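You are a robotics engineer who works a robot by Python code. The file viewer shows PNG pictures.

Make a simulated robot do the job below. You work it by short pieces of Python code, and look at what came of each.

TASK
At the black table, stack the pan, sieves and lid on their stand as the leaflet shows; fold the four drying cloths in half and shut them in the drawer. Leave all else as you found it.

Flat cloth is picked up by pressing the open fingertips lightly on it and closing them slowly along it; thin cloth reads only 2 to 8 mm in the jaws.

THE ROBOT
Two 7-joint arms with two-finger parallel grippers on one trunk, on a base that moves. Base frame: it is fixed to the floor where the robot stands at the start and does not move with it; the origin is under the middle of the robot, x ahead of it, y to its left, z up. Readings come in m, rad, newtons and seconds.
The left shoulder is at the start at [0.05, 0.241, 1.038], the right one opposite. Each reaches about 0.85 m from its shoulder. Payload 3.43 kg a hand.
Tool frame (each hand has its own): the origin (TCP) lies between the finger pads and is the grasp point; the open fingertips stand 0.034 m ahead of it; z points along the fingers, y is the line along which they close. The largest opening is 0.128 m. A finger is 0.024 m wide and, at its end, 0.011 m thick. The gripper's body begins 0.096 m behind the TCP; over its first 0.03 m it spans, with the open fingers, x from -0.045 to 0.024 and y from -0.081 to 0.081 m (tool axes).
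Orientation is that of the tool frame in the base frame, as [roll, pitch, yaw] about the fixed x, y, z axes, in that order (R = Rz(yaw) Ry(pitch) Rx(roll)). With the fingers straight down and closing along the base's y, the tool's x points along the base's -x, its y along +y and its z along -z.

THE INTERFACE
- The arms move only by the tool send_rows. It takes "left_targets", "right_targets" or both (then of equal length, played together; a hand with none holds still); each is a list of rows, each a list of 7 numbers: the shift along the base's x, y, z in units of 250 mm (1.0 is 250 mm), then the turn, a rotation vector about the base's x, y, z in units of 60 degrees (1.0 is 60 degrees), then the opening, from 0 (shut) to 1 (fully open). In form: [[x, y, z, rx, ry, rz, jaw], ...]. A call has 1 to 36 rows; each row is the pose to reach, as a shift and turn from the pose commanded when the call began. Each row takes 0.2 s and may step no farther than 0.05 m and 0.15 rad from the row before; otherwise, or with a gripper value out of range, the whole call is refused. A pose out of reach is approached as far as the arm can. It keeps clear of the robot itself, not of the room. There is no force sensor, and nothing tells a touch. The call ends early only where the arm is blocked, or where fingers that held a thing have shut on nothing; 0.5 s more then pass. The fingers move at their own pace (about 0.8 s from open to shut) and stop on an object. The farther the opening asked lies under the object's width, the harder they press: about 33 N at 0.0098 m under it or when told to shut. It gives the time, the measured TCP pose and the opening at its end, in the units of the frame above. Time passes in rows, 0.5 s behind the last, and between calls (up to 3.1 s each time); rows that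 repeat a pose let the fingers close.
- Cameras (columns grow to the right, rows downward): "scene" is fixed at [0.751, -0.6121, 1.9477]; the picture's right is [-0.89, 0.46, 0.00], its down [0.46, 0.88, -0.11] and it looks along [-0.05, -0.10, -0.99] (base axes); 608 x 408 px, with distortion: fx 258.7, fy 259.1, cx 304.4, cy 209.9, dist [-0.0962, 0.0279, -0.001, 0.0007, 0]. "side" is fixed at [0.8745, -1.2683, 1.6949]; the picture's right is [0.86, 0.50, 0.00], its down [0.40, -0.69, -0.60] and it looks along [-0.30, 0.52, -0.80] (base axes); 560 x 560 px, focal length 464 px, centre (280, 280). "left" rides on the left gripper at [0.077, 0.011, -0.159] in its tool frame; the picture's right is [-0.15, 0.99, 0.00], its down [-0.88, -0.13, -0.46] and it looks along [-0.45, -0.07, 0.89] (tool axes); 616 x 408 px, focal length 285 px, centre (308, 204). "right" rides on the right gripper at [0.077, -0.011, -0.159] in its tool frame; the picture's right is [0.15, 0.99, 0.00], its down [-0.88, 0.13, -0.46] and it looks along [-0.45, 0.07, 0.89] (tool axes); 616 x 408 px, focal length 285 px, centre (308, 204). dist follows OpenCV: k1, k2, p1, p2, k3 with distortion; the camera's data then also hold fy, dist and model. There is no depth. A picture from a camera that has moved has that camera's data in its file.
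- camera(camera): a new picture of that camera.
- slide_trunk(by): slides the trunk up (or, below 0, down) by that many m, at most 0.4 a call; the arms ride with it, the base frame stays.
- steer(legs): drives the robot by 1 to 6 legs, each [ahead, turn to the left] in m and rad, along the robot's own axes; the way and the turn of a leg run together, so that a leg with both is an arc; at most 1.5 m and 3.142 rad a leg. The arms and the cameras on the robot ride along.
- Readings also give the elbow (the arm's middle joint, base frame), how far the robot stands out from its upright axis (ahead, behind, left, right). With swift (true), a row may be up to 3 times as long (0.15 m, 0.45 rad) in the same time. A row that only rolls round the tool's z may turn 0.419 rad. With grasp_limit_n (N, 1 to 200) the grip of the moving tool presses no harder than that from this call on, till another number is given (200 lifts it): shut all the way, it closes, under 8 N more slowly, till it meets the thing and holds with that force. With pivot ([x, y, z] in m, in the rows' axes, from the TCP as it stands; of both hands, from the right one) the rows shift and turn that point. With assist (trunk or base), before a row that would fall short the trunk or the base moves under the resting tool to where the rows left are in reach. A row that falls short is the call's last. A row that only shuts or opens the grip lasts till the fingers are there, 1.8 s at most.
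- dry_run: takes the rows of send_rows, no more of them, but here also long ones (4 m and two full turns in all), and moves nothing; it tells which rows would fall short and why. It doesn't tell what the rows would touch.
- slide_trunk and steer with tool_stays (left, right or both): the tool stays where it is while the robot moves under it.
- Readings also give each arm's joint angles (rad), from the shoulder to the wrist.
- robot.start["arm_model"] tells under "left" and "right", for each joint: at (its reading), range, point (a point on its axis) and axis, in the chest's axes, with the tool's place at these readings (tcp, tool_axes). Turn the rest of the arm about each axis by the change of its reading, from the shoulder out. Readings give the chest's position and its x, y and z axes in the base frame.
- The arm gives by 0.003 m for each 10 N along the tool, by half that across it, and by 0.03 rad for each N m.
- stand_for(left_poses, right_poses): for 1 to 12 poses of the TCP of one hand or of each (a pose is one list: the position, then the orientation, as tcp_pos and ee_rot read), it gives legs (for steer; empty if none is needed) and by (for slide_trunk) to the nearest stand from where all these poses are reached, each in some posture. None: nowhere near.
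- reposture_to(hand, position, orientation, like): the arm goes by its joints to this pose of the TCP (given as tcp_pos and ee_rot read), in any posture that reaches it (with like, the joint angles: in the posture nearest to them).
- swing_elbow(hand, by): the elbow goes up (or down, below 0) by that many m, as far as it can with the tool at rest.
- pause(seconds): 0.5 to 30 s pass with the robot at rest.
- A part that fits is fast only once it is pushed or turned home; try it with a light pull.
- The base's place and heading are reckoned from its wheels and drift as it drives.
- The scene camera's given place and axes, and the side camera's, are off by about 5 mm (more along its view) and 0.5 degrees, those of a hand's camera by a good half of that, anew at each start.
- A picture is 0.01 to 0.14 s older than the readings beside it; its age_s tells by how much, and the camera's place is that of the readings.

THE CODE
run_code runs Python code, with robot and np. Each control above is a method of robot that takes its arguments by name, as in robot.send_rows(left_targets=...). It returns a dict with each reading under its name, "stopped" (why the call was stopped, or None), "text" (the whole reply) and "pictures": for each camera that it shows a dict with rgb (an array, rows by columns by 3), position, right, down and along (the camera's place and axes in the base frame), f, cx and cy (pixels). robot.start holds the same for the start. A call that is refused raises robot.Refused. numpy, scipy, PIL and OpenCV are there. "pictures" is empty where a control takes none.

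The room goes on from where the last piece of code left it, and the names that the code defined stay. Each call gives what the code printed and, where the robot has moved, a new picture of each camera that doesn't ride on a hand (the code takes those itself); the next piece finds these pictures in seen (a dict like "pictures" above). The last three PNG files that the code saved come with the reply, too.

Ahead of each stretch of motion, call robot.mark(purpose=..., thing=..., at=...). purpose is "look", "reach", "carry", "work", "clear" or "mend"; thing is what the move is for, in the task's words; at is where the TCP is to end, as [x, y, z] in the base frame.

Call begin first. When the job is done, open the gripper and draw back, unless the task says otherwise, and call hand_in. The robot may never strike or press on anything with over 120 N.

Request:
begin()

```text
The code runs in /workdir/runs/start0.
time_s: 0.0
left_tcp_pos: [0.5085, 0.0055, 0.9572]
left_ee_rot: [-3.142, 0.0, -3.14]
left_finger_gap: 0.128
left_joint angles: [1.927, 0.096, -1.623, 1.119, 1.899, -1.709, 1.038]
left_elbow: [0.341, 0.251, 1.145]
right_tcp_pos: [0.3225, -0.3455, 0.9165]
right_ee_rot: [-3.138, -0.002, 3.14]
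right_finger_gap: 0.128
right_joint angles: [-0.073, 2.009, 0.286, 2.196, 2.04, -1.477, 0.682]
right_elbow: [0.079, -0.519, 1.173]
trunk travel left (down, up): [-0.209, 0.192]
robot x, y, heading: [-0.0015, -0.0022, -0.002]
stands out: [0.56, 0.28, 0.31, 0.59]
chest position: [-0.0, -0.0, 1.038]
chest axes: [[1.0, 0.0, 0.0], [0.0, 1.0, 0.0], [0.0, 0.0, 1.0]]
at 0 s; pictures: scene, side
```

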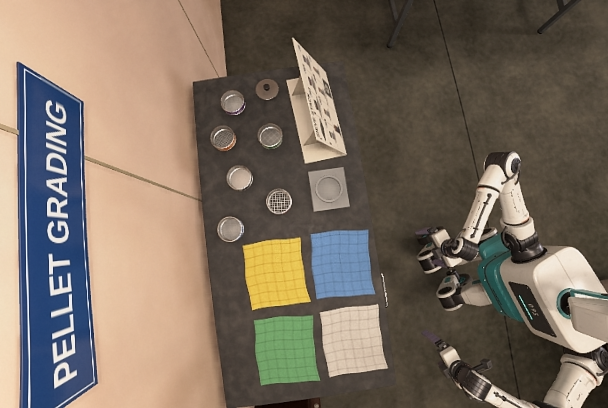

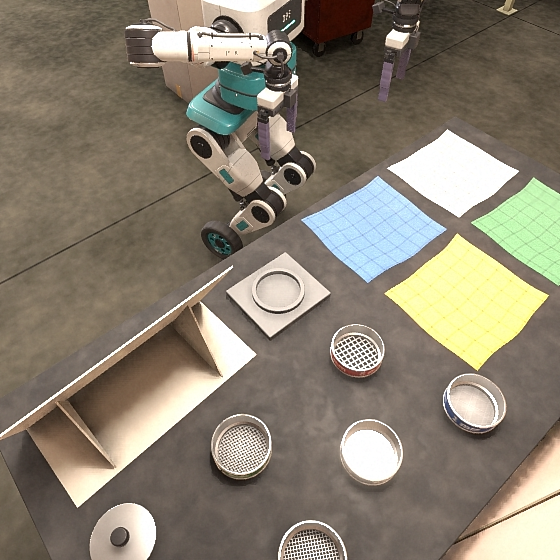

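```python
import numpy as np, cv2, json
from PIL import Image
s=robot.start
for k,v in s.items():
    if k not in('pictures',): print(k, v if k!='text' else '')
for k,p in s['pictures'].items():
    print(k,{a:b for a,b in p.items() if a!='rgb'})
def save(p,name,scale=2,crop=None):
    im=p['rgb'] if isinstance(p,dict) else p
    if crop: im=im[crop[1]:crop[3],crop[0]:crop[2]]
    im=cv2.resize(np.ascontiguousarray(im),None,fx=scale,fy=scale,interpolation=cv2.INTER_CUBIC)
    Image.fromarray(im).save(name)
save(s['pictures']['scene'],'scene.png',3,(170,20,450,408))
save(s['pictures']['side'],'side.png',2)
```

```text
stopped None
text 
time_s 0.0
left_tcp_pos [0.5085, 0.0055, 0.9572]
left_ee_rot [-3.142, 0.0, -3.14]
left_finger_gap 0.128
left_joint angles [1.927, 0.096, -1.623, 1.119, 1.899, -1.709, 1.038]
left_elbow [0.341, 0.251, 1.145]
right_tcp_pos [0.3225, -0.3455, 0.9165]
right_ee_rot [-3.138, -0.002, 3.14]
right_finger_gap 0.128
right_joint angles [-0.073, 2.009, 0.286, 2.196, 2.04, -1.477, 0.682]
right_elbow [0.079, -0.519, 1.173]
trunk travel left (down, up) [-0.209, 0.192]
robot x, y, heading [-0.0015, -0.0022, -0.002]
stands out [0.56, 0.28, 0.31, 0.59]
chest position [-0.0, -0.0, 1.038]
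chest axes [[1.0, 0.0, 0.0], [0.0, 1.0, 0.0], [0.0, 0.0, 1.0]]
arm_model {'left': {'at': [1.92737, 0.09564, -1.62298, 1.11823, 1.89962, -1.70885, 1.03795], 'range': [[-1.15192, 2.96706], [-0.40143, 2.56563], [-2.56563, 2.56563], [0.03491, 2.51327], [-2.86234, 2.86234], [-2.00713, 2.00713], [-3.00197, 3.00197]], 'point': [[0.05, 0.1768, 0.0], [0.05, 0.2412, 0.0], [0.1368, 0.25, 0.0323], [0.3413, 0.2509, 0.1074], [0.4056, 0.1795, 0.127], [0.5086, 0.0056, 0.1551], [0.5085, 0.0056, 0.1001]], 'axis': [[0.0, -1.0, 0.0], [-0.349, 0.0, 0.9371], [-0.9328, -0.0954, -0.3475], [0.3439, 0.052, -0.9376], [-0.5047, 0.8522, -0.1379], [-0.8605, -0.5094, 0.0006], [0.0004, 0.0005, 1.0]], 'slides': [False, False, False, False, False, False, False], 'tcp': [0.5085, 0.0055, -0.0809], 'tool_axes': [[-1.0, -0.0016, 0.0004], [-0.0016, 1.0, -0.0005], [-0.0004, -0.0005, -1.0]]}, 'right': {'at': [-0.07348, 2.00887, 0.28658, 2.19597, 2.03959, -1.47672, 0.6833], 'range': [[-1.15192, 2.96706], [-0.40143, 2.56563], [-2.56563, 2.56563], [0.03491, 2.51327], [-2.86234, 2.86234], [-2.00713, 2.00713], [-3.00197, 3.00197]], 'point': [[0.05, -0.1767, 0.0], [0.05, -0.2411, 0.0], [0.0529, -0.3254, 0.0393], [0.0792, -0.5195, 0.1348], [0.1653, -0.4726, 0.1345], [0.3229, -0.3446, 0.1145], [0.3228, -0.3448, 0.0595]], 'axis': [[0.0, -1.0, 0.0], [-0.9973, 0.0, 0.0735], [0.0312, -0.9056, 0.423], [-0.218, 0.4069, 0.8871], [0.7727, 0.6272, -0.0978], [0.6304, -0.7763, 0.0017], [-0.0019, -0.0037, -1.0]], 'slides': [False, False, False, False, False, False, False], 'tcp': [0.3224, -0.3455, -0.1215], 'tool_axes': [[-1.0, 0.0012, 0.0019], [0.0012, 1.0, -0.0037], [-0.0019, -0.0037, -1.0]]}}
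scene {'position': array([ 0.751 , -0.6121,  1.9477]), 'right': array([-0.8874,  0.461 ,  0.    ]), 'down': array([ 0.4584,  0.8822, -0.1075]), 'along': array([-0.0496, -0.0954, -0.9942]), 'f': 258.7, 'cx': 304.4, 'cy': 209.9, 'fy': 259.1, 'dist': array([-0.0962,  0.0279, -0.001 ,  0.0007,  0.    ]), 'model': 'radial', 'age_s': 0.087}
right {'position': array([ 0.2452, -0.3555,  1.0763]), 'right': array([-0.1467,  0.9892, -0.0042]), 'down': array([0.8817, 0.1326, 0.4528]), 'along': array([ 0.4485,  0.0627, -0.8916]), 'f': 285.2, 'cx': 308.0, 'cy': 204.0, 'age_s': 0.101}
left {'position': array([0.4309, 0.0165, 1.116 ]), 'right': array([ 0.1433,  0.9897, -0.0016]), 'down': array([ 0.8814, -0.1269,  0.455 ]), 'along': array([ 0.4501, -0.0665, -0.8905]), 'f': 285.2, 'cx': 308.0, 'cy': 204.0, 'age_s': 0.111}
side {'position': array([ 0.8745, -1.2683,  1.6949]), 'right': array([0.8636, 0.5041, 0.    ]), 'down': array([ 0.4044, -0.6928, -0.5971]), 'along': array([-0.301 ,  0.5156, -0.8022]), 'f': 464.3, 'cx': 280.0, 'cy': 280.0, 'age_s': 0.118}
at 0 s; pictures: scene.png, side.png
```

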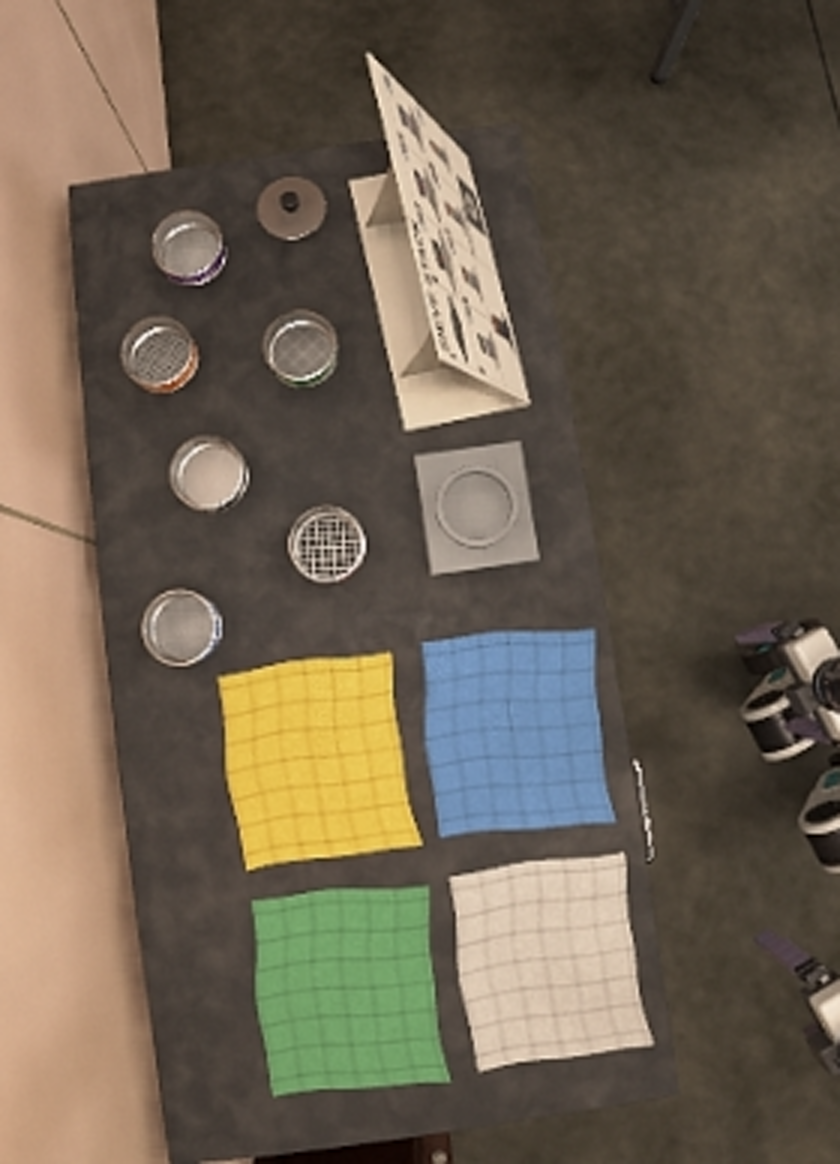

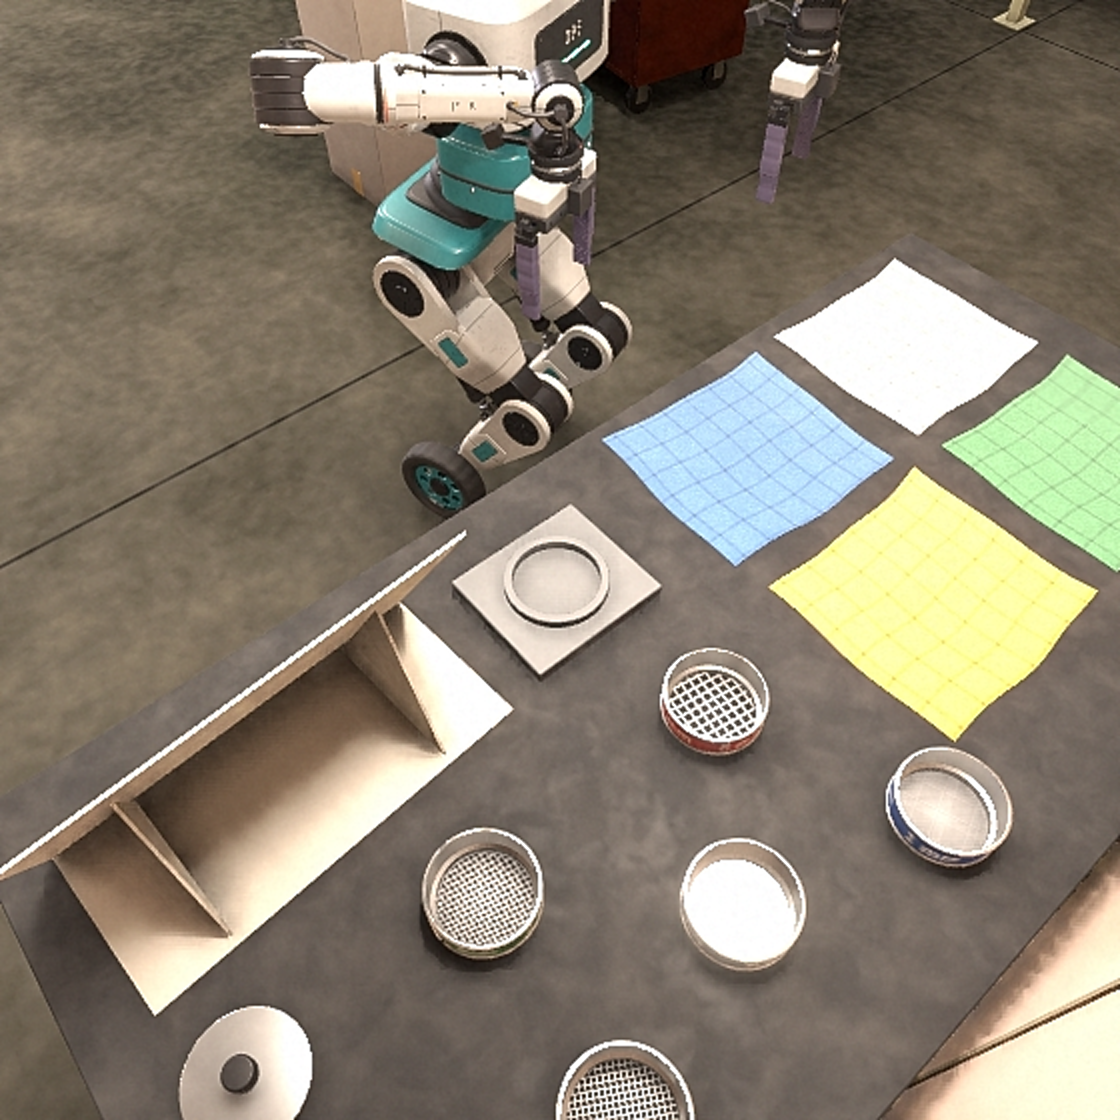

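```python
P0=s['pictures']
save(P0['left'],'l.png',2); save(P0['right'],'r.png',2)
def ray(p,u,v):
    if 'dist' in p and p.get('dist') is not None:
        K=np.array([[p['f'],0,p['cx']],[0,p.get('fy',p['f']),p['cy']],[0,0,1]])
        x,y=cv2.undistortPoints(np.array([[[u,v]]],float),K,np.array(p['dist']))[0,0]
    else:
        x,y=(u-p['cx'])/p['f'],(v-p['cy'])/p['f']
    d=np.array(p['along'])+x*np.array(p['right'])+y*np.array(p['down'])
    return np.array(p['position']),d/np.linalg.norm(d)
def onz(p,u,v,z):
    o,d=ray(p,u,v); return o+d*(z-o[2])/d[2]
def tri(*obs):
    A=np.zeros((3,3));b=np.zeros(3)
    for p,u,v in obs:
        o,d=ray(p,u,v);M=np.eye(3)-np.outer(d,d);A+=M;b+=M@o
    X=np.linalg.solve(A,b)
    e=[np.linalg.norm(np.cross(X-ray(p,u,v)[0],ray(p,u,v)[1])) for p,u,v in obs]
    return X,np.round(e,4)
def proj(p,X):
    X=np.atleast_2d(np.array(X,float))-p['position']
    c=np.stack([X@p['right'],X@p['down'],X@p['along']],1)
    x=c[:,0]/c[:,2];y=c[:,1]/c[:,2]
    if 'dist' in p and p.get('dist') is not None:
        k1,k2,p1,p2,k3=p['dist'];r2=x*x+y*y;f=1+k1*r2+k2*r2*r2+k3*r2**3
        x,y=x*f+2*p1*x*y+p2*(r2+2*x*x),y*f+p1*(r2+2*y*y)+2*p2*x*y
    return np.stack([p['cx']+p['f']*x,p['cy']+p.get('fy',p['f'])*y],1)
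np.set_printoptions(precision=4,suppress=True,linewidth=160)
sc,sd=P0['scene'],P0['side']
def S(u,v): return (sc,170+(u+.5)/3-.5,20+(v+.5)/3-.5)
def D(u,v): return (sd,(u+.5)/2-.5,(v+.5)/2-.5)
pairs={'blue near-right':((596,630),(603,440)),'blue near-left':((616,823),(756,352)),'blue far-left':((441,837),(893,458)),'blue far right':((422,643),(736,565)),
'white nr':((625,853),(775,337)),'white nl':((654,1046),(896,259)),'white fl':((478,1071),(1038,343)),'white fr':((449,877),(919,435)),
'yellow nr':((391,653),(769,587)),'yellow nl':((423,846),(914,467)),'yellow fl':((246,869),(1098,594)),'yellow fr':((218,678),(955,740)),
'green nr':((429,886),(942,445)),'green nl':((451,1081),(1067,355)),
'stand nr':((521,441),(453,585)),'stand nl':((540,559),(570,504)),'stand fl':((431,574),(661,586)),'stand fr':((415,455),(541,671)),
'knob':((290,201),(238,1073)),'red':((328,543),(715,693)),'blue':((181,627),(950,800)),'pan':((209,472),(743,900)),'green':((300,345),(483,886)),'leaf top l':((438,360),(465,533)),'leaf top r':((368,53),(0,873)),'leaf base':((404,429),(513,709))}
for k,(a,b) in pairs.items(): print(k,*tri(S(*a),D(*b)))
```

```text
blue near-right [ 0.4924 -0.5135  0.8243] [0.0048 0.0048]
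blue near-left [ 0.5977 -0.2585  0.8266] [0.0039 0.0039]
blue far-left [ 0.8277 -0.3587  0.8271] [0.004 0.004]
blue far right [ 0.7244 -0.6144  0.8275] [0.0039 0.0039]
white nr [ 0.6071 -0.2145  0.8258] [0.0049 0.0049]
white nl [0.6982 0.0464 0.8274] [0.0048 0.0048]
white fl [ 0.9339 -0.042   0.8271] [0.004 0.004]
white fr [ 0.8437 -0.304   0.8284] [0.0042 0.0042]
yellow nr [ 0.7699 -0.6224  0.8253] [0.0032 0.0032]
yellow nl [ 0.8558 -0.3591  0.826 ] [0.0036 0.0036]
yellow fl [ 1.0952 -0.4451  0.8268] [0.0041 0.0041]
yellow fr [ 1.008  -0.7053  0.8269] [0.0027 0.0027]
green nr [ 0.8746 -0.3057  0.8276] [0.0041 0.0041]
green nl [ 0.9746 -0.047   0.8266] [0.0043 0.0043]
stand nr [ 0.4594 -0.8081  0.8362] [0.005 0.005]
stand nl [ 0.5183 -0.6422  0.8426] [0.0036 0.0036]
stand fl [ 0.6671 -0.6955  0.8435] [0.0031 0.0031]
stand fr [ 0.608 -0.859  0.848] [0.0036 0.0036]
knob [ 0.592  -1.3     0.8549] [0.0021 0.0021]
red [ 0.7777 -0.7999  0.8636] [0.0035 0.0035]
blue [ 1.016  -0.7905  0.8607] [0.0029 0.0029]
pan [ 0.8844 -0.9728  0.8585] [0.0037 0.0037]
green [ 0.6821 -1.0796  0.865 ] [0.0027 0.0027]
leaf top l [ 0.5619 -0.8933  1.0872] [0.0013 0.0013]
leaf top r [ 0.4567 -1.2835  1.0943] [0.0061 0.0061]
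leaf base [ 0.6019 -0.9049  0.8329] [0.0032 0.0032]
at 0 s; pictures: l.png, r.png
```

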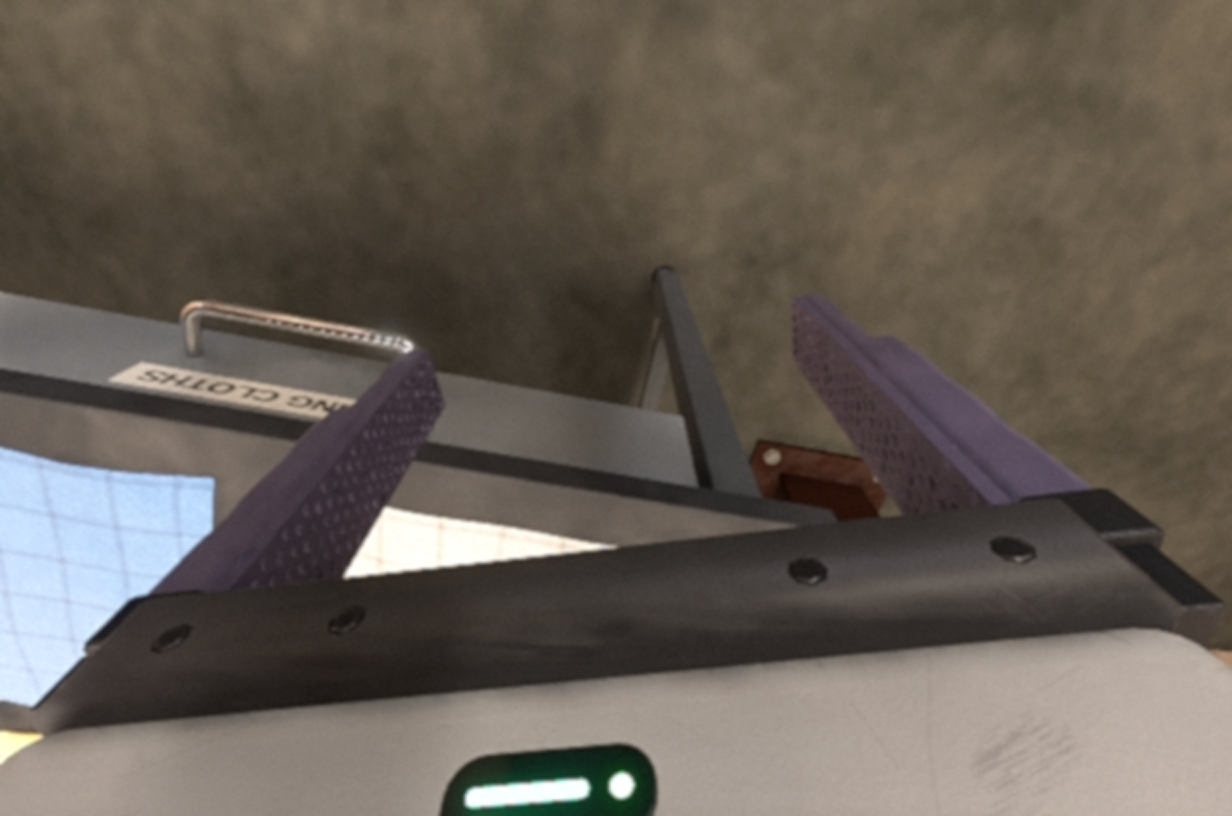

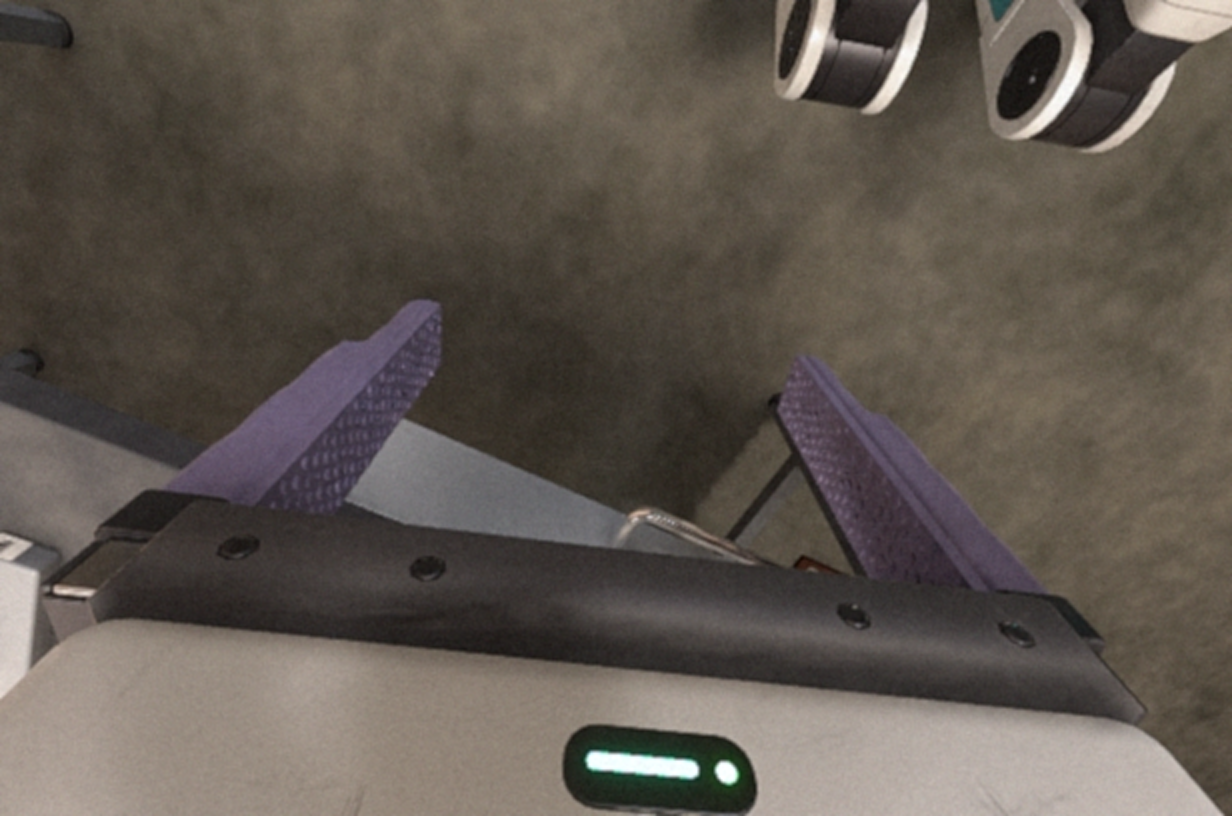

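```python
ZT=0.826
for n,(u,v) in {'far-right corner':(70,186),'far-left':(168,1160),'near-left':(678,1095),'near mid':(600,590),'near right':(520,128)}.items():
    print(n,onz(*S(u,v),ZT))
for n,(u,v) in {'near-left':(908,233),'near r':(0,800),'far a':(915,1082),'far b':(1119,842),'r a':(0,900),'r b':(100,1119)}.items():
    print(n,onz(*D(u,v),ZT))
def rect(p,O,ex,ey,w,h,res=0.001,interp=cv2.INTER_CUBIC):
    us,vs=np.meshgrid(np.arange(int(w/res)),np.arange(int(h/res)))
    X=np.array(O)+us.reshape(-1,1)*res*np.array(ex)+vs.reshape(-1,1)*res*np.array(ey)
    q=proj(p,X).astype(np.float32)
    return cv2.remap(np.ascontiguousarray(p['rgb']),q[:,0].reshape(us.shape),q[:,1].reshape(us.shape),interp)
# leaflet plane
tl=np.array([0.5619,-0.8933,1.0872]);tr=np.array([0.4567,-1.2835,1.0943]);bl=onz(*S(529,404),0.83)
print(bl)
ex=(tr-tl);ex[2]=0;W=np.linalg.norm(ex);ex/=W;ey=bl-tl;ey-=ex*(ey@ex);H=np.linalg.norm(ey);ey/=H
print(W,H,ex,ey)
Image.fromarray(rect(sc,tl-0.02*ex-0.02*ey,ex,ey,W+.06,H+.04,0.0005)).save('leaf.png')
```

```text
far-right corner [ 0.8852 -1.5147  0.826 ]
far-left [ 1.3814 -0.1279  0.826 ]
near-left [0.6955 0.1251 0.826 ]
near mid [ 0.4548 -0.563   0.826 ]
near right [ 0.2029 -1.2655  0.826 ]
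near-left [0.6976 0.1249 0.826 ]
near r [ 0.2221 -1.2386  0.826 ]
far a [ 1.0699 -1.0247  0.826 ]
far b [ 1.1759 -0.7303  0.826 ]
r a [ 0.3003 -1.304   0.826 ]
r b [ 0.5108 -1.3813  0.826 ]
[ 0.4149 -0.8551  0.83  ]
0.40413250302345155 0.2987107598024162 [-0.2603 -0.9655  0.    ] [-0.491   0.1324 -0.861 ]
at 0 s; pictures: leaf.png
```

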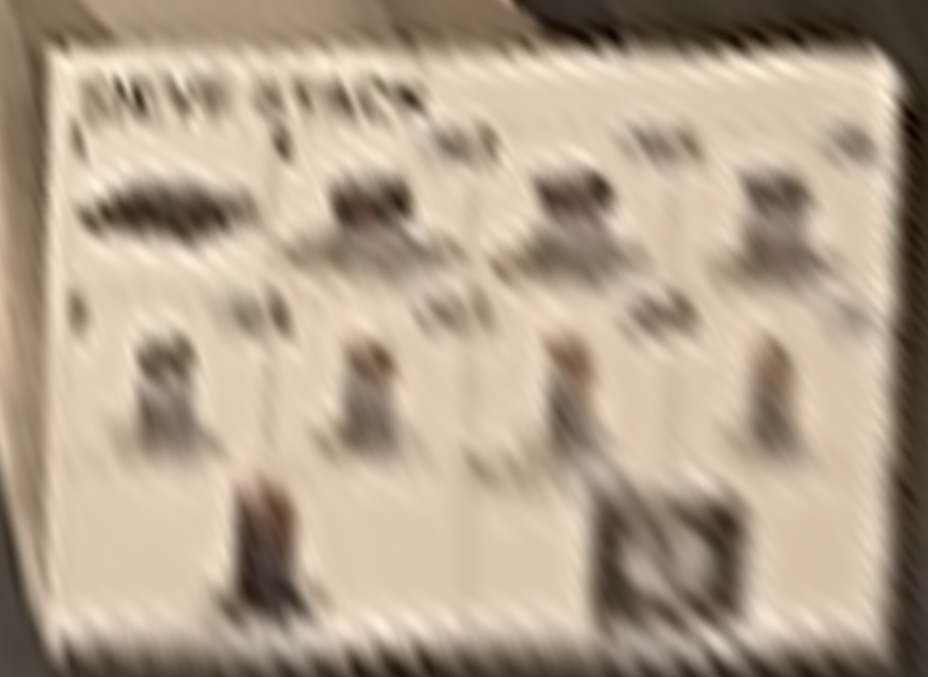

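```python
TO=np.array([0.6965,0.125,0]);TH=np.radians(-19.55)
TA=np.array([np.cos(TH),np.sin(TH),0]);TB=np.array([-np.sin(TH),np.cos(TH),0])
def T2B(a,b,z): return TO+a*TA+b*TB+np.array([0,0,z])
def B2T(X): X=np.array(X);return np.array([(X-TO)@TA,(X-TO)@TB,X[2]])
for k,(a,b) in pairs.items(): print(k,B2T(tri(S(*a),D(*b))[0]))
print('robot',B2T([0,0,0]))
for n,uv in {'orange':(160,353),'purple':(188,245),'lid':(291,208)}.items(): print(n,B2T(onz(*S(*uv),0.862)))
def top(p,z,a0=-0.5,a1=0.85,b0=-1.65,b1=0.2,res=0.0015,grid=0.1):
    im=rect(p,T2B(a1,b1,z),-TB,-TA,b1-b0,a1-a0,res)
    if grid:
        for a in np.arange(np.ceil(a0/grid),a1/grid)*grid:
            for b in np.arange(np.ceil(b0/grid),b1/grid)*grid:
                cv2.circle(im,(int(round((b1-b)/res)),int(round((a1-a)/res))),1,(255,0,0),-1)
        for a in np.arange(np.ceil(a0/grid),a1/grid)*grid: cv2.putText(im,'%.2f'%a,(0,int((a1-a)/res)),0,0.4,(255,255,0))
        for b in np.arange(np.ceil(b0/grid),b1/grid)*grid: cv2.putText(im,'%.2f'%b,(int((b1-b)/res)-15,12),0,0.4,(0,0,255))
    return im
Image.fromarray(top(sc,ZT)).save('top1.png');Image.fromarray(top(sd,ZT)).save('top2.png')
save(sc,'sc.png',2)
```

```text
blue near-right [ 0.0213 -0.67    0.8243]
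blue near-left [ 0.0352 -0.3945  0.8266]
blue far-left [ 0.2854 -0.4119  0.8271]
blue far right [ 0.2737 -0.6874  0.8275]
white nr [ 0.0294 -0.3499  0.8258]
white nl [ 0.028  -0.0735  0.8274]
white fl [ 0.2796 -0.078   0.8271]
white fr [ 0.2823 -0.355   0.8284]
yellow nr [ 0.3193 -0.6797  0.8253]
yellow nl [ 0.3121 -0.4029  0.826 ]
yellow fl [ 0.5665 -0.4038  0.8268]
yellow fr [ 0.5714 -0.6782  0.8269]
green nr [ 0.312  -0.3463  0.8276]
green nl [ 0.3196 -0.069   0.8266]
stand nr [ 0.0888 -0.9586  0.8362]
stand nl [ 0.0888 -0.7826  0.8426]
stand fl [ 0.2469 -0.783   0.8435]
stand fr [ 0.2459 -0.9569  0.848 ]
knob [ 0.3784 -1.3778  0.8549]
red [ 0.3861 -0.8444  0.8636]
blue [ 0.6074 -0.7559  0.8607]
pan [ 0.5444 -0.9716  0.8585]
green [ 0.3895 -1.1399  0.865 ]
leaf top l [ 0.2139 -1.0046  1.0872]
leaf top r [ 0.2453 -1.4075  1.0943]
leaf base [ 0.2555 -1.0022  0.8329]
robot [-0.6145 -0.3509  0.    ]
orange [ 0.5947 -1.1617  0.862 ]
purple [ 0.5376 -1.3266  0.862 ]
lid [ 0.3761 -1.363   0.862 ]
at 0 s; pictures: top1.png, top2.png, sc.png
```

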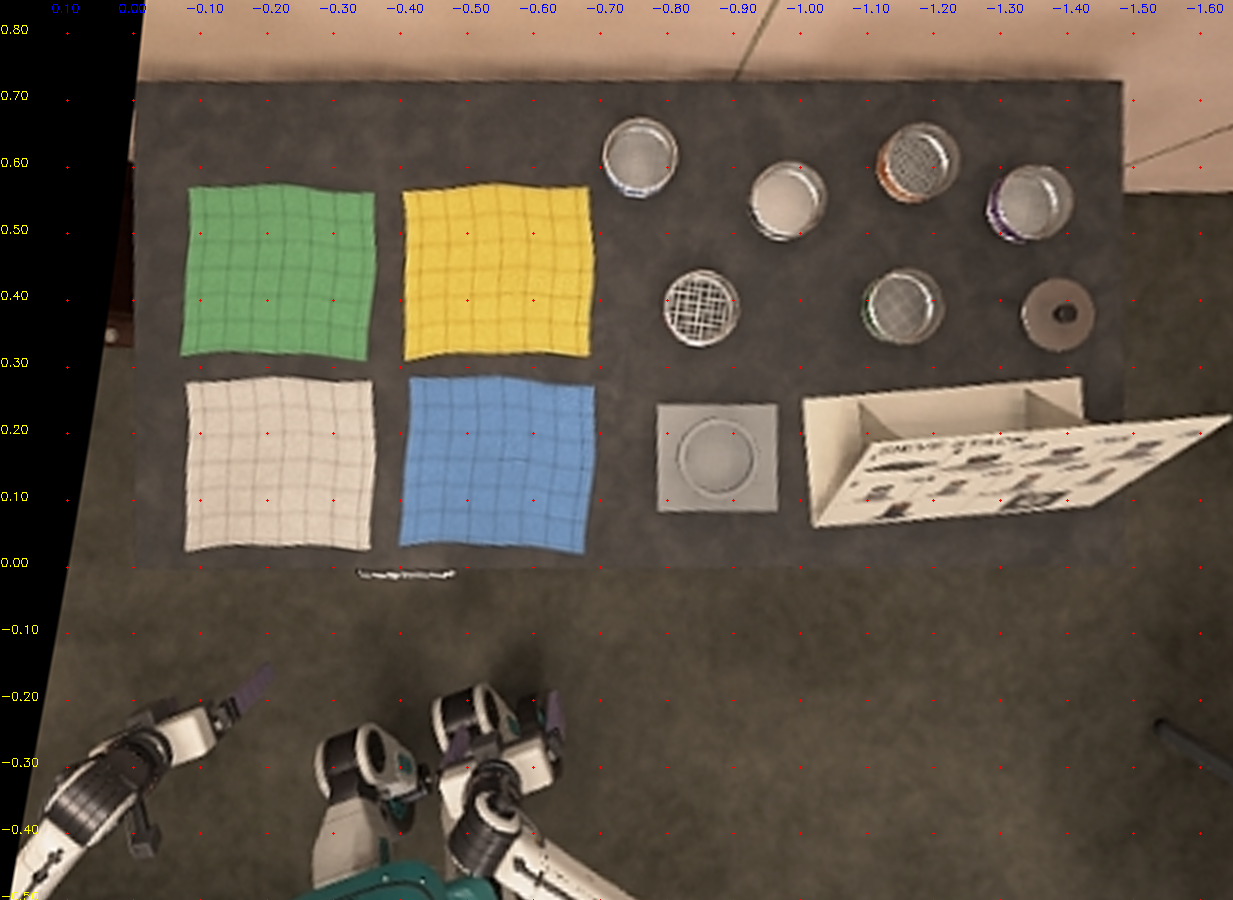

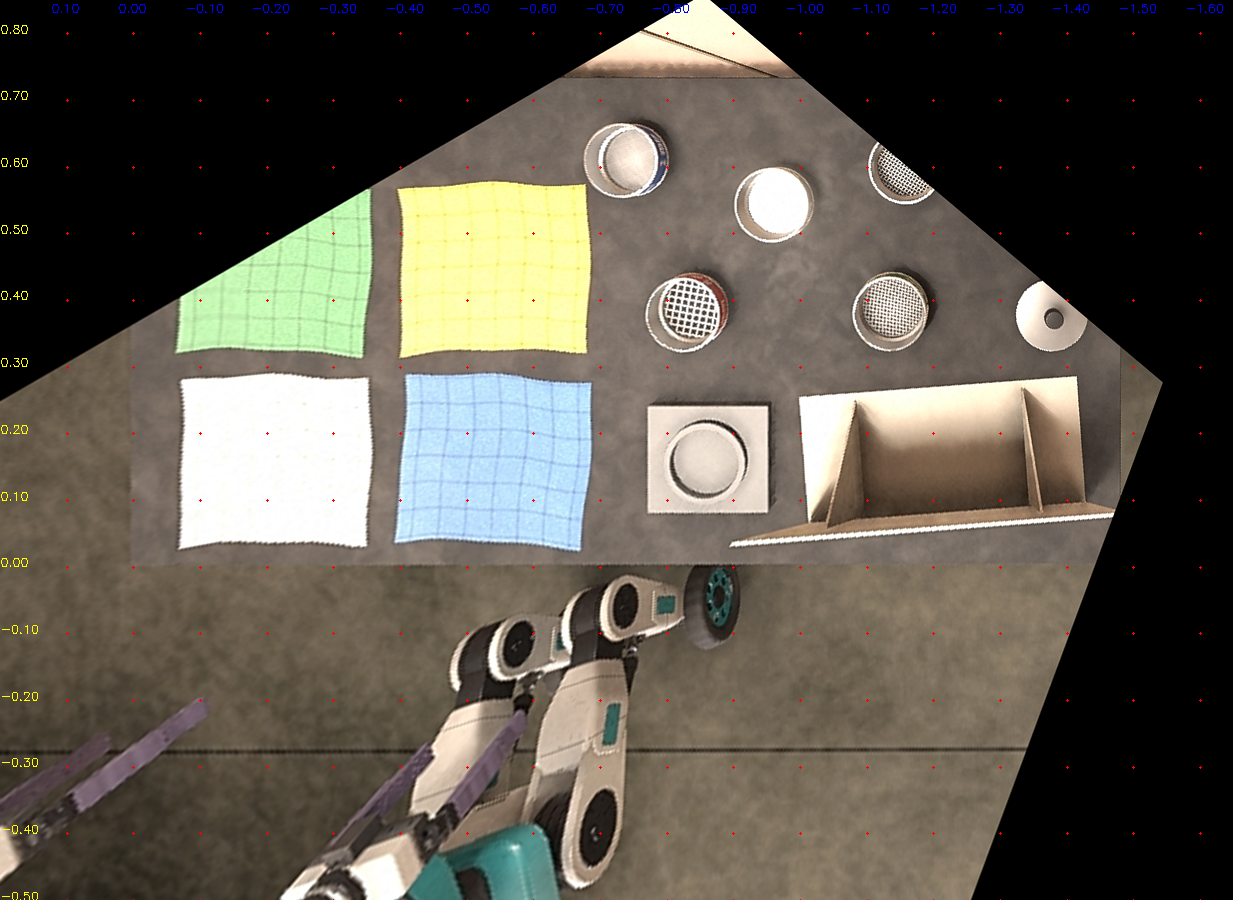

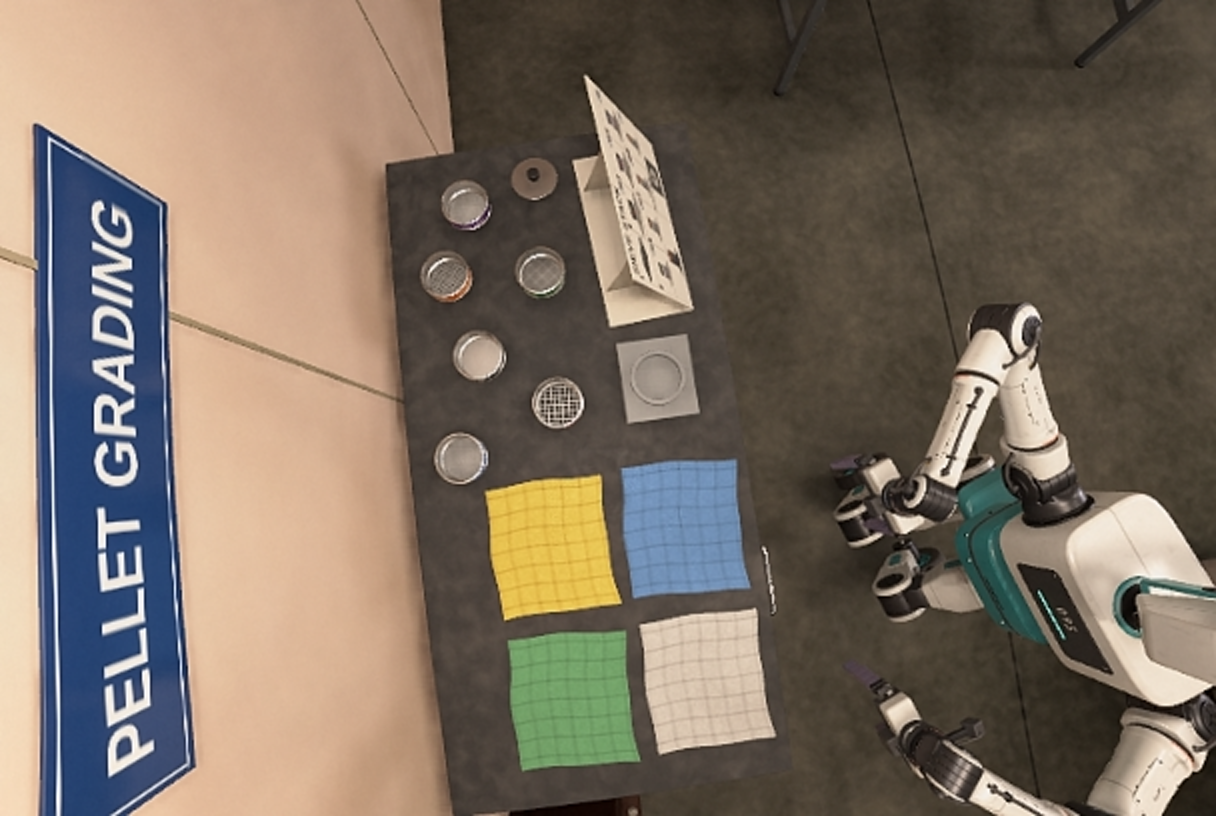

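```python
def overlay(p,pts,scale,crop,name,col=(255,0,0)):
    im=p['rgb'][crop[1]:crop[3],crop[0]:crop[2]]
    im=cv2.resize(np.ascontiguousarray(im),None,fx=scale,fy=scale,interpolation=cv2.INTER_CUBIC)
    for L in pts:
        q=(proj(p,L)-np.array(crop[:2])+.5)*scale-.5
        if len(q)==1: cv2.circle(im,tuple(np.round(q[0]).astype(int)),3,col,1)
        else: cv2.polylines(im,[np.round(q*16).astype(np.int32)],False,col,1,cv2.LINE_AA,4)
    Image.fromarray(im).save(name)
overlay(sc,[],5,(400,200,608,380),'a.png');overlay(sd,[],4,(130,0,360,280),'b.png')
```

```text
at 0 s; pictures: a.png, b.png
```

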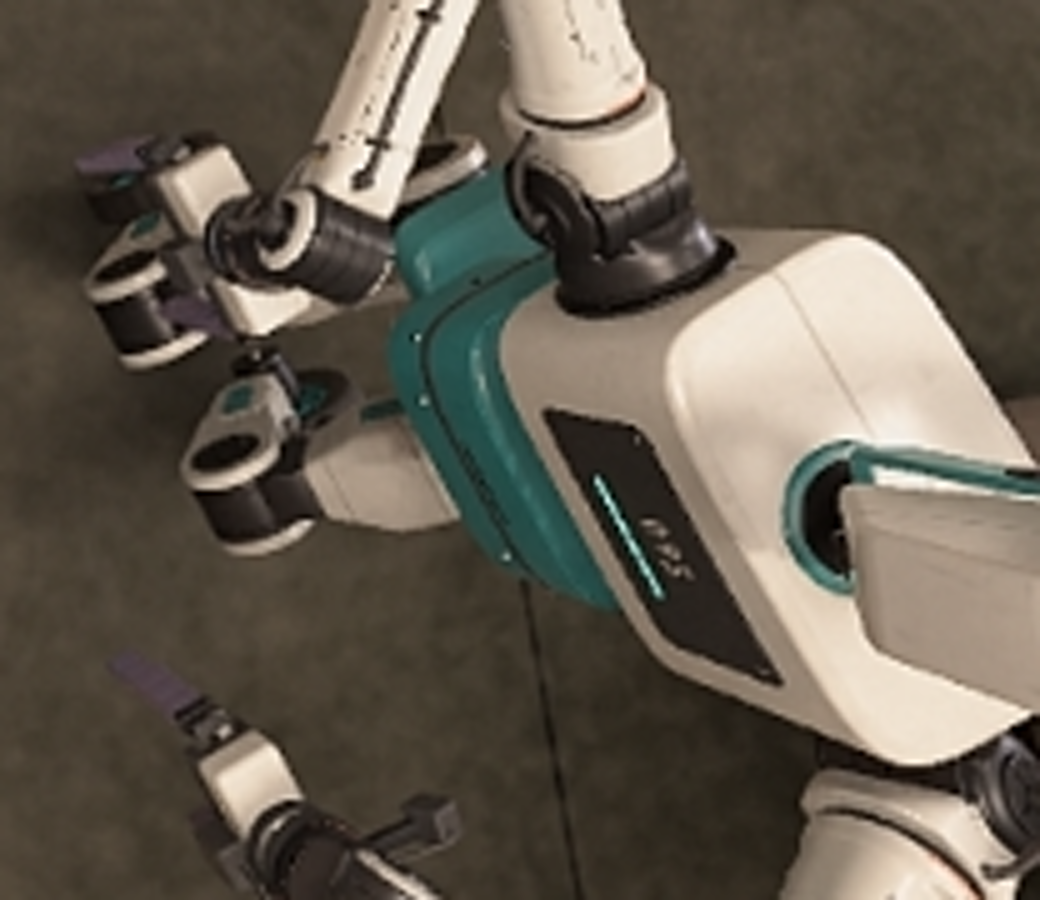

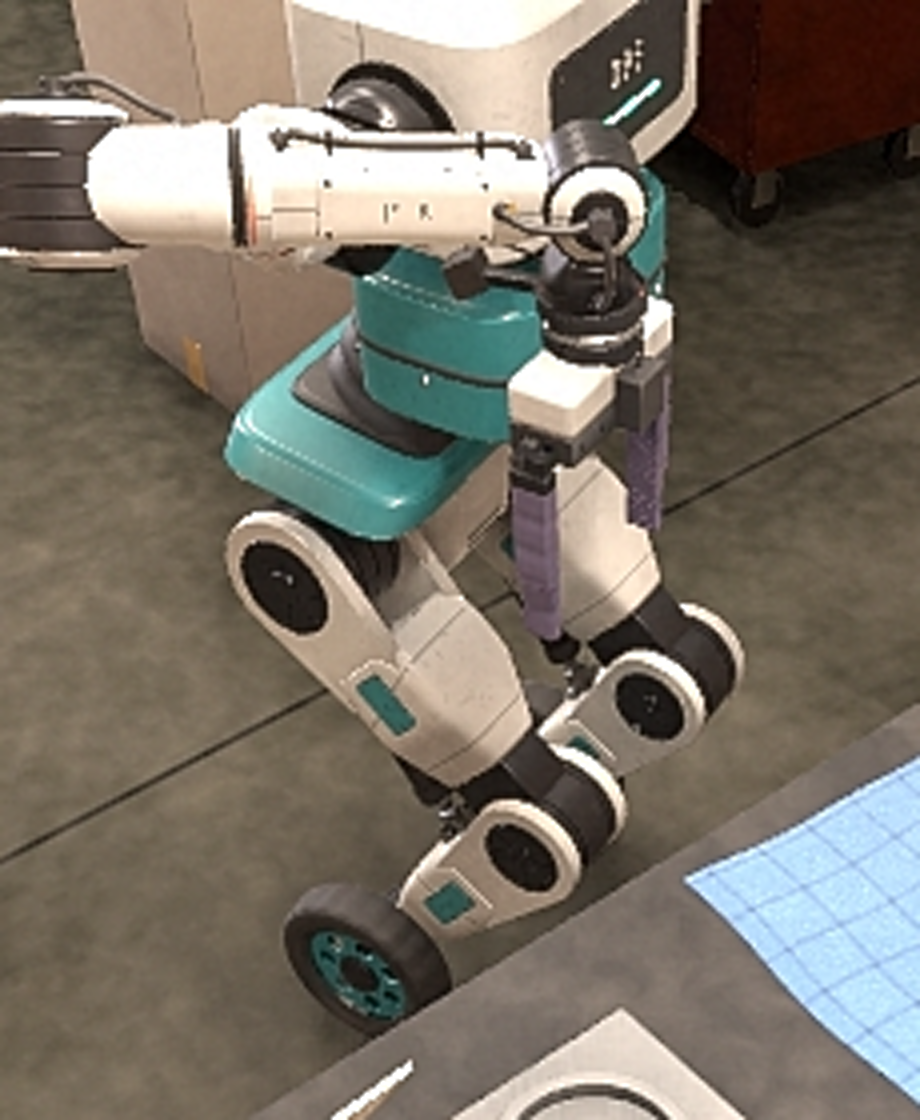

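```python
def Cp(p,crop,scale):
    return lambda u,v:(p,crop[0]+(u+.5)/scale-.5,crop[1]+(v+.5)/scale-.5)
A=Cp(sc,(400,200),5);B=Cp(sd,(130,0),4)
for n,(a,b) in {'display top-r':((642,425),(553,68)),'light left end':((660,596),(657,84)),'text':((665,550),(627,65)),'knee R':((125,270),(522,856)),'knee L':((225,453),(650,706)),'hip R':((432,157),(284,587))}.items():
    print(n,*tri(A(*a),B(*b)))
L=Cp(P0['left'],(0,0),2);R=Cp(P0['right'],(0,0),2)
X,e=tri(L(192,308),R(636,516),S(636,762));print('handle right end',B2T(X),e)
X,e=tri(L(410,345),S(650,858));print('handle left end',B2T(X),e)
# drawer front points assuming plane a=const
def ona(p,u,v,a):
    o,d=ray(p,u,v);t=(a-(o-TO)@TA)/(d@TA);return B2T(o+t*d)
for a in (0,0.01,0.02,0.03):
    print(a,'handle foot',ona(*L(193,352),a),'left bottom',ona(*L(683,416),a),'right bottom',ona(*R(403,418),a),'edge top',ona(*L(420,460),a),'edge bot',ona(*L(420,441),a))
print(tri(L(664,272),R(776,402)),B2T(tri(L(664,272),R(776,402))[0]))
for k in ('left','right'): print(B2T(P0[k]['position']))
```

```text
display top-r [ 0.1552 -0.1125  1.0981] [0.0053 0.0053]
light left end [0.1546 0.0423 1.0265] [0.004 0.004]
text [ 0.1557 -0.0062  1.0589] [0.0038 0.0038]
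knee R [ 0.1494 -0.1861  0.3867] [0.0026 0.0026]
knee L [0.1499 0.0654 0.3907] [0.0047 0.0047]
hip R [-0.1126 -0.1867  0.6129] [0.0138 0.0138]
handle right end [-0.0361 -0.4626  0.727 ] [0.002  0.0043 0.003 ]
handle left end [-0.0382 -0.3098  0.724 ] [0.001 0.001]
0 handle foot [ 0.     -0.4694  0.7205] left bottom [-0.     -0.0905  0.6808] right bottom [ 0.     -0.6551  0.681 ] edge top [-0.     -0.2756  0.8096] edge bot [-0.     -0.2822  0.788 ]
0.01 handle foot [ 0.01   -0.4824  0.702 ] left bottom [ 0.01   -0.0858  0.6605] right bottom [ 0.01  -0.657  0.666] edge top [ 0.01   -0.2795  0.7953] edge bot [ 0.01   -0.2864  0.7727]
0.02 handle foot [ 0.02   -0.4954  0.6836] left bottom [ 0.02   -0.0811  0.6401] right bottom [ 0.02   -0.6589  0.6511] edge top [ 0.02   -0.2835  0.7809] edge bot [ 0.02   -0.2907  0.7574]
0.03 handle foot [ 0.03   -0.5084  0.6651] left bottom [ 0.03   -0.0764  0.6198] right bottom [ 0.03   -0.6609  0.6361] edge top [ 0.03   -0.2874  0.7666] edge bot [ 0.03   -0.2949  0.742 ]
(array([ 0.7274,  0.0653, -0.0322]), array([0.009, 0.009])) [ 0.0491 -0.0459 -0.0322]
[-0.214  -0.1911  1.116 ]
[-0.2645 -0.6038  1.0763]
at 0 s; pictures: none, as the robot has not moved
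```

```python
from scipy.spatial.transform import Rotation as Ro, Slerp
from scipy.optimize import least_squares
AM=s['arm_model']
def fk(h,q,all=False):
    m=AM[h];R=np.eye(3);t=np.zeros(3);pts=[]
    for i in range(7):
        p=np.array(m['point'][i]);ax=np.array(m['axis'][i]);ax=ax/np.linalg.norm(ax)
        pts.append(R@p+t)
        Ri=Ro.from_rotvec(ax*(q[i]-m['at'][i])).as_matrix();ti=p-Ri@p
        t=R@ti+t;R=R@Ri
    P=R@np.array(m['tcp'])+t;RR=R@np.array(m['tool_axes']).T
    return (P,RR,np.array(pts)) if all else (P,RR)
def ik(h,P,R,q0,elb=None,w=0.02):
    lo,hi=np.array(AM[h]['range']).T
    def f(q):
        p,r,pts=fk(h,q,True)
        e=[p-P,0.3*Ro.from_matrix(r@R.T).as_rotvec(),0.002*(q-q0)]
        if elb is not None: e.append([w*(pts[3][2]-elb)])
        return np.concatenate(e)
    r=least_squares(f,np.clip(q0,lo+.03,hi-.03),bounds=(lo+.02,hi-.02))
    return r.x,np.linalg.norm(r.fun[:6])
def Rz(a): return Ro.from_euler('z',a).as_matrix()
def Ry(a): return Ro.from_euler('y',a).as_matrix()
def Rx(a): return Ro.from_euler('x',a).as_matrix()
RD=np.diag([-1.,1,-1])
def tool(yaw,tilt=0,roll=0):
    # degrees; yaw about z, tilt = fingers lean forward (along yaw direction), roll about tool z
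    return Rz(np.radians(yaw))@Ry(-np.radians(tilt))@RD@Rz(np.radians(roll))
print(tool(0,30)[:,2])
Q0={'left':np.array(AM['left']['at']),'right':np.array(AM['right']['at'])}
obj={'pan':(0.544,-0.972),'purple':(0.538,-1.327),'blue':(0.607,-0.756),'green':(0.39,-1.14),'orange':(0.595,-1.162),'red':(0.386,-0.844),'lid':(0.377,-1.37),'stand':(0.167,-0.87)}
ar,br,zc=-0.13,-1.02,1.23
tests=[('left','pan',0.87,-17,25),('left','stand',0.89,-70,25),('right','purple',0.87,-5,20),('right','stand',0.92,65,20),('left','blue',0.87,0,32),('left','stand',0.95,-70,32),
('right','green',0.87,15,0),('right','stand',0.99,45,0),('right','orange',0.87,8,30),('right','stand',1.02,75,30),('left','red',0.87,-10,0),('left','stand',1.06,-45,0),('right','lid',0.875,0,0),('right','stand',1.1,45,0)]
for h,o,z,yaw,tilt in tests:
    P=np.array([obj[o][0]-ar,obj[o][1]-br,z-zc])
    for elb in (0.0,0.1):
        q,e=ik(h,P,tool(yaw,tilt),Q0[h],elb)
        pts=fk(h,q,True)[2]
        print(h,o,'err %.4f'%e,np.round(q,2),'elbow',np.round(pts[3]+[ar,br,zc],3),'wrist',np.round(pts[5]+[ar,br,zc],3))
```

```text
[ 0.5    0.    -0.866]
left pan err 0.0000 [ 1.49  0.08 -2.03  0.85  1.58 -0.79  0.58] elbow [ 0.229 -0.771  1.196] wrist [ 0.449 -0.943  1.084]
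left pan err 0.0001 [ 1.58  0.03 -2.27  0.85  1.82 -0.68  0.56] elbow [ 0.23  -0.786  1.219] wrist [ 0.449 -0.943  1.084]
left stand err 0.0001 [ 1.57  1.13 -2.16  2.44  1.   -0.78  0.24] elbow [ 0.068 -0.506  1.219] wrist [ 0.133 -0.776  1.104]
left stand err 0.0001 [ 1.9   0.96 -2.54  2.44  0.9  -0.58  0.46] elbow [ 0.102 -0.531  1.275] wrist [ 0.133 -0.776  1.104]
right purple err 0.0824 [-1.13  2.55  0.45  1.46  1.85 -0.46  0.76] elbow [ 0.164 -1.428  1.325] wrist [ 0.384 -1.351  1.134]
right purple err 0.0824 [-1.13  2.55  0.45  1.46  1.85 -0.46  0.76] elbow [ 0.164 -1.428  1.325] wrist [ 0.384 -1.351  1.134]
right stand err 0.1917 [-1.13  2.55  1.    2.4   1.31 -0.57  0.73] elbow [ 0.165 -1.421  1.333] wrist [ 0.153 -1.153  1.198]
right stand err 0.1917 [-1.13  2.55  1.    2.4   1.31 -0.57  0.73] elbow [ 0.165 -1.421  1.333] wrist [ 0.153 -1.153  1.198]
left blue err 0.0000 [ 1.45  0.36 -2.03  0.72  1.6  -0.64  0.51] elbow [ 0.213 -0.686  1.185] wrist [ 0.482 -0.756  1.07 ]
left blue err 0.0001 [ 1.52  0.32 -2.25  0.73  1.82 -0.56  0.49] elbow [ 0.218 -0.696  1.201] wrist [ 0.482 -0.756  1.07 ]
left stand err 0.0094 [ 1.58  1.31 -1.98  2.49  1.28 -0.78 -0.02] elbow [ 0.018 -0.484  1.224] wrist [ 0.135 -0.75   1.147]
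left stand err 0.0094 [ 2.03  1.2  -2.47  2.49  1.27 -0.61  0.06] elbow [ 0.037 -0.494  1.27 ] wrist [ 0.135 -0.75   1.147]
right green err 0.1061 [-1.13  2.55  0.73  1.82  1.82 -0.77  0.73] elbow [ 0.165 -1.424  1.329] wrist [ 0.318 -1.231  1.156]
right green err 0.1061 [-1.13  2.55  0.73  1.82  1.82 -0.77  0.73] elbow [ 0.165 -1.424  1.329] wrist [ 0.318 -1.231  1.156]
right stand err 0.2121 [-1.13  2.55  1.25  2.32  1.77 -0.91  0.86] elbow [ 0.165 -1.419  1.338] wrist [ 0.166 -1.13   1.258]
right stand err 0.2121 [-1.13  2.55  1.25  2.32  1.77 -0.91  0.86] elbow [ 0.165 -1.419  1.338] wrist [ 0.166 -1.13   1.258]
right orange err 0.1614 [-1.13  2.55  0.63  1.62  1.38 -0.38  1.04] elbow [ 0.165 -1.425  1.327] wrist [ 0.362 -1.282  1.151]
right orange err 0.1614 [-1.13  2.55  0.63  1.62  1.38 -0.38  1.04] elbow [ 0.165 -1.425  1.327] wrist [ 0.362 -1.282  1.151]
right stand err 0.1342 [-1.13  2.55  1.2   2.38  1.44 -0.59  0.56] elbow [ 0.165 -1.42   1.337] wrist [ 0.151 -1.135  1.241]
right stand err 0.1342 [-1.13  2.55  1.2   2.38  1.44 -0.59  0.56] elbow [ 0.165 -1.42   1.337] wrist [ 0.151 -1.135  1.241]
left red err 0.0000 [ 1.56  0.53 -1.96  1.43  1.62 -1.18  0.72] elbow [ 0.197 -0.639  1.22 ] wrist [ 0.386 -0.844  1.106]
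left red err 0.0000 [ 1.75  0.42 -2.27  1.43  1.86 -0.98  0.69] elbow [ 0.207 -0.665  1.268] wrist [ 0.386 -0.844  1.106]
left stand err 0.0000 [ 1.64  0.79 -1.38  2.35  1.78 -1.71  0.8 ] elbow [ 0.152 -0.573  1.251] wrist [ 0.167 -0.87   1.296]
left stand err 0.0000 [ 1.97  0.79 -1.71  2.35  1.87 -1.48  0.74] elbow [ 0.135 -0.572  1.317] wrist [ 0.167 -0.87   1.296]
right lid err 0.0055 [-1.13  2.55  0.36  1.47  2.24 -0.75  0.35] elbow [ 0.164 -1.429  1.324] wrist [ 0.372 -1.371  1.114]
right lid err 0.0055 [-1.13  2.55  0.36  1.47  2.24 -0.75  0.35] elbow [ 0.164 -1.429  1.324] wrist [ 0.372 -1.371  1.114]
right stand err 0.1974 [-1.13  2.55  1.51  2.25  1.95 -1.11  0.85] elbow [ 0.163 -1.419  1.343] wrist [ 0.165 -1.118  1.327]
right stand err 0.1974 [-1.13  2.55  1.51  2.25  1.95 -1.11  0.85] elbow [ 0.163 -1.419  1.343] wrist [ 0.165 -1.118  1.327]
at 0 s; pictures: none, as the robot has not moved
```

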